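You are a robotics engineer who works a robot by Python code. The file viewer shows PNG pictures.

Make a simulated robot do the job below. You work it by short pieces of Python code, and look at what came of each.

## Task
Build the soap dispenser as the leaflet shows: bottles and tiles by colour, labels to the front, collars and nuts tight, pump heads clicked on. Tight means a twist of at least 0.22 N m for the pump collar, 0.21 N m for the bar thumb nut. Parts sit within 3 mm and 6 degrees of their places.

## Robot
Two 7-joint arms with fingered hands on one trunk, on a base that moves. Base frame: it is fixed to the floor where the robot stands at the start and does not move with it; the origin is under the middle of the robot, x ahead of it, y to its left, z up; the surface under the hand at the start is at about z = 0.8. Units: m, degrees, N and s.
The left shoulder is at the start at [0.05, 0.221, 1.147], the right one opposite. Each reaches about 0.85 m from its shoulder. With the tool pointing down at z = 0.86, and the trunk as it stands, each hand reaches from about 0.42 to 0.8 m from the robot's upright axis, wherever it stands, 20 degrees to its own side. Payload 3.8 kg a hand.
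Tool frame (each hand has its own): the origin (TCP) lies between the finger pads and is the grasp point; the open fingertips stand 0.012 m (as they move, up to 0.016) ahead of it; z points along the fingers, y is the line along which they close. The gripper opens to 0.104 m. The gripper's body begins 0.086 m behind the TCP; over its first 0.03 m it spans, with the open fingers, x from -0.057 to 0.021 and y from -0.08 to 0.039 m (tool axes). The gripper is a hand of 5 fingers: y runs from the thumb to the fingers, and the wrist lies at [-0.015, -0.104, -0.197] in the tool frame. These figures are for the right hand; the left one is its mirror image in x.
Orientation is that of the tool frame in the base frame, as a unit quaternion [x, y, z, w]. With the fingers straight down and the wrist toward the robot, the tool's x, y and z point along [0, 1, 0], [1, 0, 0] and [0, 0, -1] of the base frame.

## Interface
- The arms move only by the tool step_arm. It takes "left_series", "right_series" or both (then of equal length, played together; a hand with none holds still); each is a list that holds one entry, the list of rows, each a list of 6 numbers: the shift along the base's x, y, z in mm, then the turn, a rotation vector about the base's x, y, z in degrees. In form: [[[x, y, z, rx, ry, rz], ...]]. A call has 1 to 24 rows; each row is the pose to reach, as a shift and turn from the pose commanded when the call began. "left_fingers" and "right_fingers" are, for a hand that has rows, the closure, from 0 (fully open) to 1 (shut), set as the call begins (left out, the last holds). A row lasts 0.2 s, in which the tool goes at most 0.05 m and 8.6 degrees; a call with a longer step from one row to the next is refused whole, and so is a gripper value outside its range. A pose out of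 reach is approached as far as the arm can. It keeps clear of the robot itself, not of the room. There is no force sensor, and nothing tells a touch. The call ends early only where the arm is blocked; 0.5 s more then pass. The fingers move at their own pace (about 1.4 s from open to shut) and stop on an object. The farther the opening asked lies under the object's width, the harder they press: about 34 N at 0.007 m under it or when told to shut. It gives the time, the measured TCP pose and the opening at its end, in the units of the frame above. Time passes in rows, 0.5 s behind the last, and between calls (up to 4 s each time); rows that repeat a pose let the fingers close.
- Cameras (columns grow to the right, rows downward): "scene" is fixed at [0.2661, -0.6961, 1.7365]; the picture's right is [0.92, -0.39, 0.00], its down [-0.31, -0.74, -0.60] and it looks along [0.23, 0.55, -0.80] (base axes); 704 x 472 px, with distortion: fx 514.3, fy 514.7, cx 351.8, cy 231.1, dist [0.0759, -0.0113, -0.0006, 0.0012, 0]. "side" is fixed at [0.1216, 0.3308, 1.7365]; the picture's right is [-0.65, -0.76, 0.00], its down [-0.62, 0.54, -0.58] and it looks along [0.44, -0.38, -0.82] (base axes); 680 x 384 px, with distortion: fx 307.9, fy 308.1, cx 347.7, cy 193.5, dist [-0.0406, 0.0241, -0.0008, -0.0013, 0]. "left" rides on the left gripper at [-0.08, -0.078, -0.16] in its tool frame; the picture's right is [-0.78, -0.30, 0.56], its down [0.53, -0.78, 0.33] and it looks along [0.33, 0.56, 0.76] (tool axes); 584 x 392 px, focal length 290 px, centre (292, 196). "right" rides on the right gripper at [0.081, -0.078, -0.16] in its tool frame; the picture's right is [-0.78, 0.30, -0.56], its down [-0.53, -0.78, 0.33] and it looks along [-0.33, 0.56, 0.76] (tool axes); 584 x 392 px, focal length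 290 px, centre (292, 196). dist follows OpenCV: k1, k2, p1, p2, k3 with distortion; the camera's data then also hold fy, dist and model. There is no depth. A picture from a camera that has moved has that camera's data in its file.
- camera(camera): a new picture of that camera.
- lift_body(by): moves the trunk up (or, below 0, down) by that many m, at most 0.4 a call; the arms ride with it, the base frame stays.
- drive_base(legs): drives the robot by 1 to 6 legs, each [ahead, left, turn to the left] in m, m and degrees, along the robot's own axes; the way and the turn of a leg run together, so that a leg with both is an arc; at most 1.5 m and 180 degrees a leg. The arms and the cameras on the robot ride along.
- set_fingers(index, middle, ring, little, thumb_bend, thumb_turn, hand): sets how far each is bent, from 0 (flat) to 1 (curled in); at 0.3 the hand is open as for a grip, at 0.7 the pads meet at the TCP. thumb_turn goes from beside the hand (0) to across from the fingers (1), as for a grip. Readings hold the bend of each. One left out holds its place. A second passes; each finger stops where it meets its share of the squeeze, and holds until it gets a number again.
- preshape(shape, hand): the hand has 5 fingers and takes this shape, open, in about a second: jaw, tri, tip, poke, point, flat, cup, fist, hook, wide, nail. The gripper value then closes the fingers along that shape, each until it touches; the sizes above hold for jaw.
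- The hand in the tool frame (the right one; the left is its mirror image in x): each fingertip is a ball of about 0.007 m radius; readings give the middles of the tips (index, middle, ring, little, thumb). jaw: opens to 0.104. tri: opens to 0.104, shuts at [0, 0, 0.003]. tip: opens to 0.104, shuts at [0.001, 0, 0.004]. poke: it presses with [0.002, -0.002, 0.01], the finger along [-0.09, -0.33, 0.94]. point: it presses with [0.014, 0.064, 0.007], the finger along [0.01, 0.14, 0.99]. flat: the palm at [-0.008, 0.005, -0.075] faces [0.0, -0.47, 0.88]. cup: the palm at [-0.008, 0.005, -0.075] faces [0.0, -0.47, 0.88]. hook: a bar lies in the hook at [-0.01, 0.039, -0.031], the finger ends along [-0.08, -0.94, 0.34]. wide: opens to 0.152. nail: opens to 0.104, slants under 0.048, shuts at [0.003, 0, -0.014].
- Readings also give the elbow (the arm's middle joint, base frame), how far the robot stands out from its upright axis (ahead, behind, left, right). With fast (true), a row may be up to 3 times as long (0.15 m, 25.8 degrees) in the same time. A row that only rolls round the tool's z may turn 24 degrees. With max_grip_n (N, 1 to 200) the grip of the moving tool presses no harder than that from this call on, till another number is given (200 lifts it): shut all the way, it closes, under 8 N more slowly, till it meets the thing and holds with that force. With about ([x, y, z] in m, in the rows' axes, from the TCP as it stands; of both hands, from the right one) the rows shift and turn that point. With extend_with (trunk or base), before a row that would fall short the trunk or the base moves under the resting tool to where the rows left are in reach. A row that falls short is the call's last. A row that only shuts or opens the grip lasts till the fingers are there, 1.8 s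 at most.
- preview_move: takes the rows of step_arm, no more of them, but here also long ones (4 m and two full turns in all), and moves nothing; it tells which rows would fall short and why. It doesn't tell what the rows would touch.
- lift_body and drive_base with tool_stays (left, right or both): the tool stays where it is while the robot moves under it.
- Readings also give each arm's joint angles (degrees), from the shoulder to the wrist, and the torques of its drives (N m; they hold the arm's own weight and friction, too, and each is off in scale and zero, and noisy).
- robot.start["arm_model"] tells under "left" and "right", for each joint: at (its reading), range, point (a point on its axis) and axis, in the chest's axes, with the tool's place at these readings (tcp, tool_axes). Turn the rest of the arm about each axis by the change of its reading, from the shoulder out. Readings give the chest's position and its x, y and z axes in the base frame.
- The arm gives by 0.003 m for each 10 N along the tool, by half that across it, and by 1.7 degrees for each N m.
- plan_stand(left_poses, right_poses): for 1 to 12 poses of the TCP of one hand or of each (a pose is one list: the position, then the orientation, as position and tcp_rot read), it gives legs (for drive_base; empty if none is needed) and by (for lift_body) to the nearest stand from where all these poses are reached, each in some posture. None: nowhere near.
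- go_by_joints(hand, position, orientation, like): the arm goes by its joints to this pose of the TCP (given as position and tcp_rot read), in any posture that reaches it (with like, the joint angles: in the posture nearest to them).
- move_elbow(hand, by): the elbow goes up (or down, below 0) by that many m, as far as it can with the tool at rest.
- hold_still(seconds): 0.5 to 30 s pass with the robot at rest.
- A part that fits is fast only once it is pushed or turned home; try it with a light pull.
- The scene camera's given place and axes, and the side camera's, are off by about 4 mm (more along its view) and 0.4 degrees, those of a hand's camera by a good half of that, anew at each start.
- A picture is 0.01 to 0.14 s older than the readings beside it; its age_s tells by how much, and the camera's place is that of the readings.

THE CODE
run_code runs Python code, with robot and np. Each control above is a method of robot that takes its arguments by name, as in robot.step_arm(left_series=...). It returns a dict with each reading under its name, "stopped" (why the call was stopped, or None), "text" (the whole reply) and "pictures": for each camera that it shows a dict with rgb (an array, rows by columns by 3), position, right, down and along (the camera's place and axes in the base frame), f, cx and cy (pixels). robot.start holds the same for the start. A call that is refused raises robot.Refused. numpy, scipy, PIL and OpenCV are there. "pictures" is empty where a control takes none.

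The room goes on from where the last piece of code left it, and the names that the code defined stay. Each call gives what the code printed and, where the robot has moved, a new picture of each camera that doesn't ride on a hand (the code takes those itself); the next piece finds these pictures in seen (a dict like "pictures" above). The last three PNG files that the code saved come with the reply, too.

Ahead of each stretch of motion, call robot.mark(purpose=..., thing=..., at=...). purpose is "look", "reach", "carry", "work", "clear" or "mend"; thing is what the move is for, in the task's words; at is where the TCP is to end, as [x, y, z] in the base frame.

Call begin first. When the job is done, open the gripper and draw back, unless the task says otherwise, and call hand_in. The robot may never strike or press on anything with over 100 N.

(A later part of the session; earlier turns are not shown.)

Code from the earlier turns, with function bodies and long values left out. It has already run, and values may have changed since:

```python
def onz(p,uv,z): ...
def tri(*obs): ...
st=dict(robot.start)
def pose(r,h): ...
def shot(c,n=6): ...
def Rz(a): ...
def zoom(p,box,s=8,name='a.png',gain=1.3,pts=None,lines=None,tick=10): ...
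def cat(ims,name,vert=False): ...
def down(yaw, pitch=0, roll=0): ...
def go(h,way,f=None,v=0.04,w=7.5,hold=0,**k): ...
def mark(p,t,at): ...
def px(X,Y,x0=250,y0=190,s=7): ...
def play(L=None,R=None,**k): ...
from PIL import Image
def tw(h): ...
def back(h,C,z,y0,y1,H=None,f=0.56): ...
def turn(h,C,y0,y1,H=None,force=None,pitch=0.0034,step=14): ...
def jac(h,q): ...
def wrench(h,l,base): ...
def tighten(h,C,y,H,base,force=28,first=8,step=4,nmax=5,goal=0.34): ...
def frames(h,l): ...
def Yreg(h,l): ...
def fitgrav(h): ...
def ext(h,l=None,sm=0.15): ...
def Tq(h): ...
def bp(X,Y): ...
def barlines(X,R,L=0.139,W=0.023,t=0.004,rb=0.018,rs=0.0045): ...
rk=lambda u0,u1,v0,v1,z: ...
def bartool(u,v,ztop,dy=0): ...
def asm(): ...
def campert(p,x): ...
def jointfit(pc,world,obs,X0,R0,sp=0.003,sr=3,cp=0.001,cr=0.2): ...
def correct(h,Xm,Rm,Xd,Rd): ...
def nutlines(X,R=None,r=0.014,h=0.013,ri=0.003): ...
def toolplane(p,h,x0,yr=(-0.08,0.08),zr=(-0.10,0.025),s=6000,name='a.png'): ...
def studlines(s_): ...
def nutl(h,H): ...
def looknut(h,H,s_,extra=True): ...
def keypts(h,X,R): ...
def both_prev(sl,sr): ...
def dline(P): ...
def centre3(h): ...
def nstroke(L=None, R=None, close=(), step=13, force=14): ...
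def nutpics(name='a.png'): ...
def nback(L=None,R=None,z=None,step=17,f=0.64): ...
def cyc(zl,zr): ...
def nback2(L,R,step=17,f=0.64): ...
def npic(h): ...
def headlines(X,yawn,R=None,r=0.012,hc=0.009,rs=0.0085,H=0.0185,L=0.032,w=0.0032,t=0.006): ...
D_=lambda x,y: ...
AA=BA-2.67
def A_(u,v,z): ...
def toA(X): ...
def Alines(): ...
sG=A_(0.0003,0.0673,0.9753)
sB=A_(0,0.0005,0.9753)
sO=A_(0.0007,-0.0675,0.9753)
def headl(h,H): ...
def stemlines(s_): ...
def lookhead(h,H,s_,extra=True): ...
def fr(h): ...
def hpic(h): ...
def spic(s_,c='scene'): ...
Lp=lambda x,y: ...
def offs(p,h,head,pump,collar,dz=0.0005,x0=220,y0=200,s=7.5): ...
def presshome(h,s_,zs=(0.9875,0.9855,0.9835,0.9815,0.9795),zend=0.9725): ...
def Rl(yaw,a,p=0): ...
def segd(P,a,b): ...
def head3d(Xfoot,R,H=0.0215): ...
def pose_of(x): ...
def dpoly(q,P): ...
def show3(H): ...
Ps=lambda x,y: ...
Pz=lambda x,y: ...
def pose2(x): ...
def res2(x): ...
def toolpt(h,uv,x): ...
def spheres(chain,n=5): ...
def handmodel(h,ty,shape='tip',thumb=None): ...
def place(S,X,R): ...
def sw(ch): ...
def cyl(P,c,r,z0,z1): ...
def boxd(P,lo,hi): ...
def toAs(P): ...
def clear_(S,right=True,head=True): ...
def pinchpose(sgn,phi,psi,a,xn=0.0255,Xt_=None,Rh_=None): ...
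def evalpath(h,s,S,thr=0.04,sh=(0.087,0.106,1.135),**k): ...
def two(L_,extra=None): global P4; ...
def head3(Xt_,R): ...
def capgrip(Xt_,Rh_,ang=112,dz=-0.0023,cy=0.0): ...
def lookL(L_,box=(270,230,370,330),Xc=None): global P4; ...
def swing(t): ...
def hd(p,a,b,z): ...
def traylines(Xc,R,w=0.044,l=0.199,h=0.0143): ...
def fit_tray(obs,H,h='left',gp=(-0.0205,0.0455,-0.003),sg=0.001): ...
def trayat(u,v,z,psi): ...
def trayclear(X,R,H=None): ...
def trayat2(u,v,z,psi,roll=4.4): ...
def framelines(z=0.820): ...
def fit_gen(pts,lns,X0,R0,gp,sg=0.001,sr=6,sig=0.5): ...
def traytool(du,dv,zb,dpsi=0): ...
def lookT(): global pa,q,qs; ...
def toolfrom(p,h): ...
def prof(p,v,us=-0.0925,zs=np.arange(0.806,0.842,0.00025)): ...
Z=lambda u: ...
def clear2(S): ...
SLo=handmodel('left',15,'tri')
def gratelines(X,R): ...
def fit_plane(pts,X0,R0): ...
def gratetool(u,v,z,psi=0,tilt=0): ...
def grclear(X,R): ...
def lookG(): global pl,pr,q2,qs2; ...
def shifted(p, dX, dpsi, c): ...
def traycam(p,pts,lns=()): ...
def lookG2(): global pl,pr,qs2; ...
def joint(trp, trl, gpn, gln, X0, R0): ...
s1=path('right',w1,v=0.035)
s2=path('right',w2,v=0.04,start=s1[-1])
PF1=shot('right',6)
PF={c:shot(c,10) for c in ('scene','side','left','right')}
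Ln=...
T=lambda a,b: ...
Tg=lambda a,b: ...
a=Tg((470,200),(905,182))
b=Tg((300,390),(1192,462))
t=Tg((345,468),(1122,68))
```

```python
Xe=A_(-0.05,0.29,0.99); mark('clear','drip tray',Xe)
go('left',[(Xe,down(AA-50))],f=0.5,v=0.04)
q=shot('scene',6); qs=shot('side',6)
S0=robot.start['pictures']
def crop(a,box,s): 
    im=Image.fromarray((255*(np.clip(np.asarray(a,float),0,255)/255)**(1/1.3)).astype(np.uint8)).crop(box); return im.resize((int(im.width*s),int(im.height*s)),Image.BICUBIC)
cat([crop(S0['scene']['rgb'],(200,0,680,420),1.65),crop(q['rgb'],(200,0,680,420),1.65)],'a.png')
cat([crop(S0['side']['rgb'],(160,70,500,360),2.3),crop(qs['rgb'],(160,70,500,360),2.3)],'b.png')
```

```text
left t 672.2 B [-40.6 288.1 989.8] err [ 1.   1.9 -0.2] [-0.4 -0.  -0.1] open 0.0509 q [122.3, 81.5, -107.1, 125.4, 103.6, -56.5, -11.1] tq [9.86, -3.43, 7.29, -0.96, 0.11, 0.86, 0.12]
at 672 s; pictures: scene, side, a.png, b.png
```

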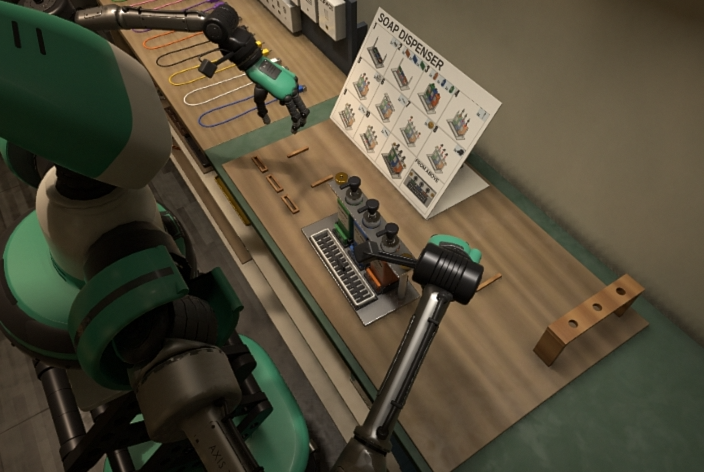

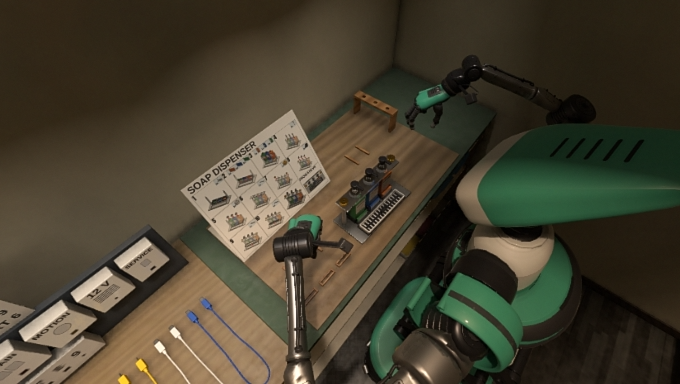

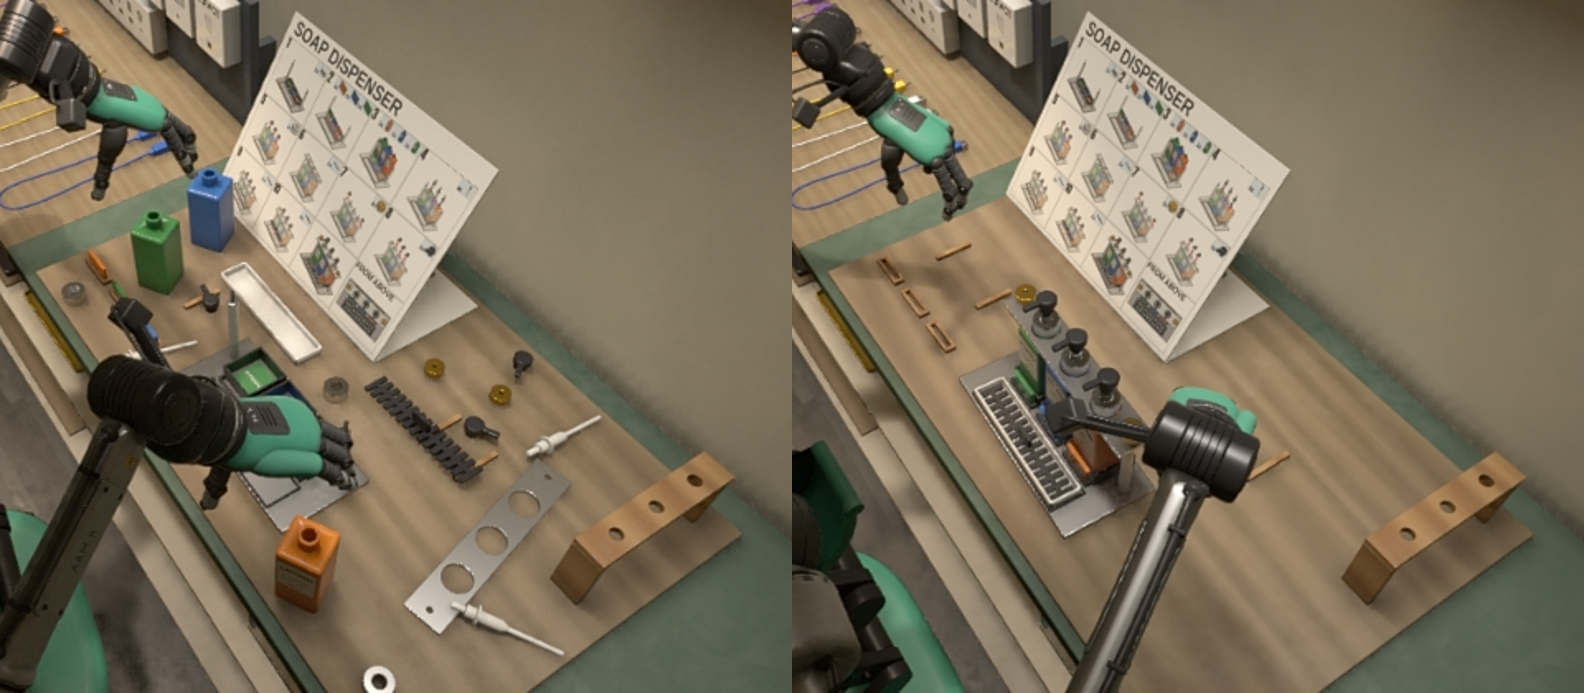

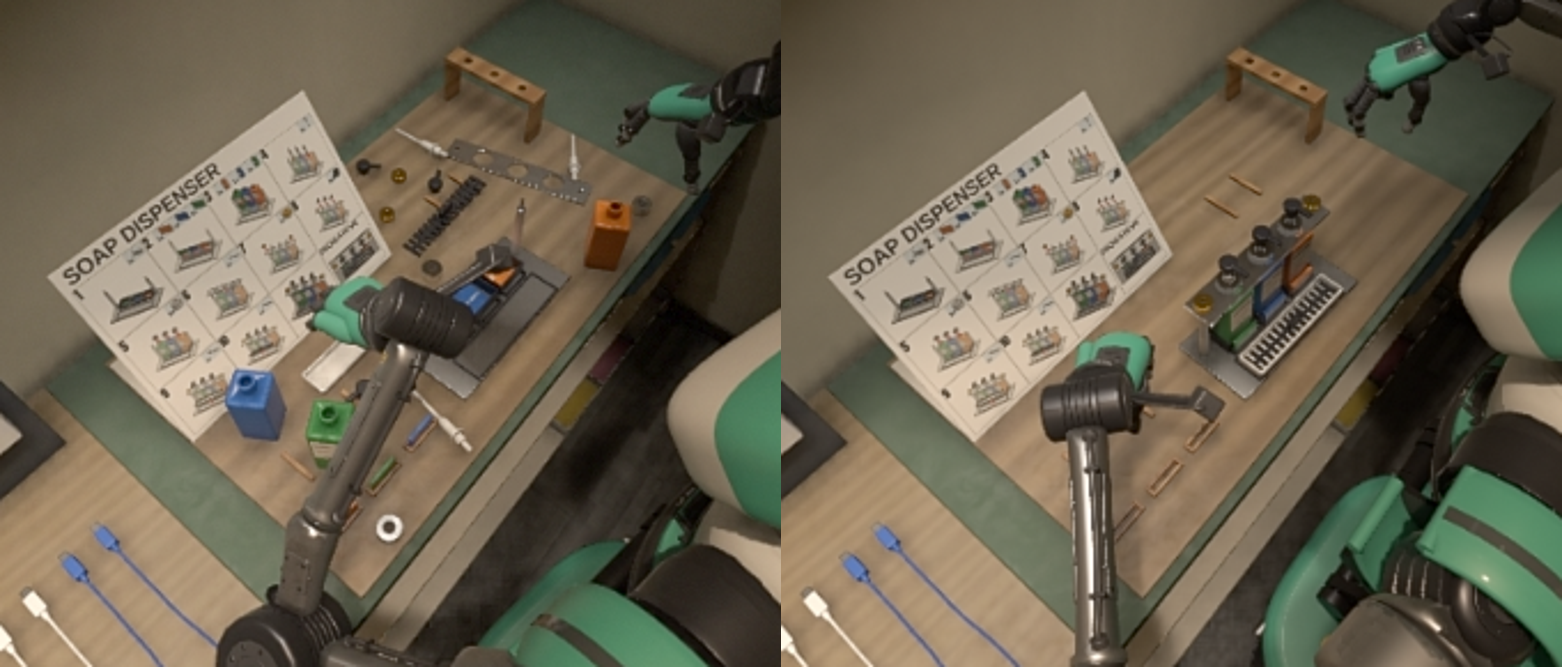

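Request:
hand_in()

```text
Handed in.
```

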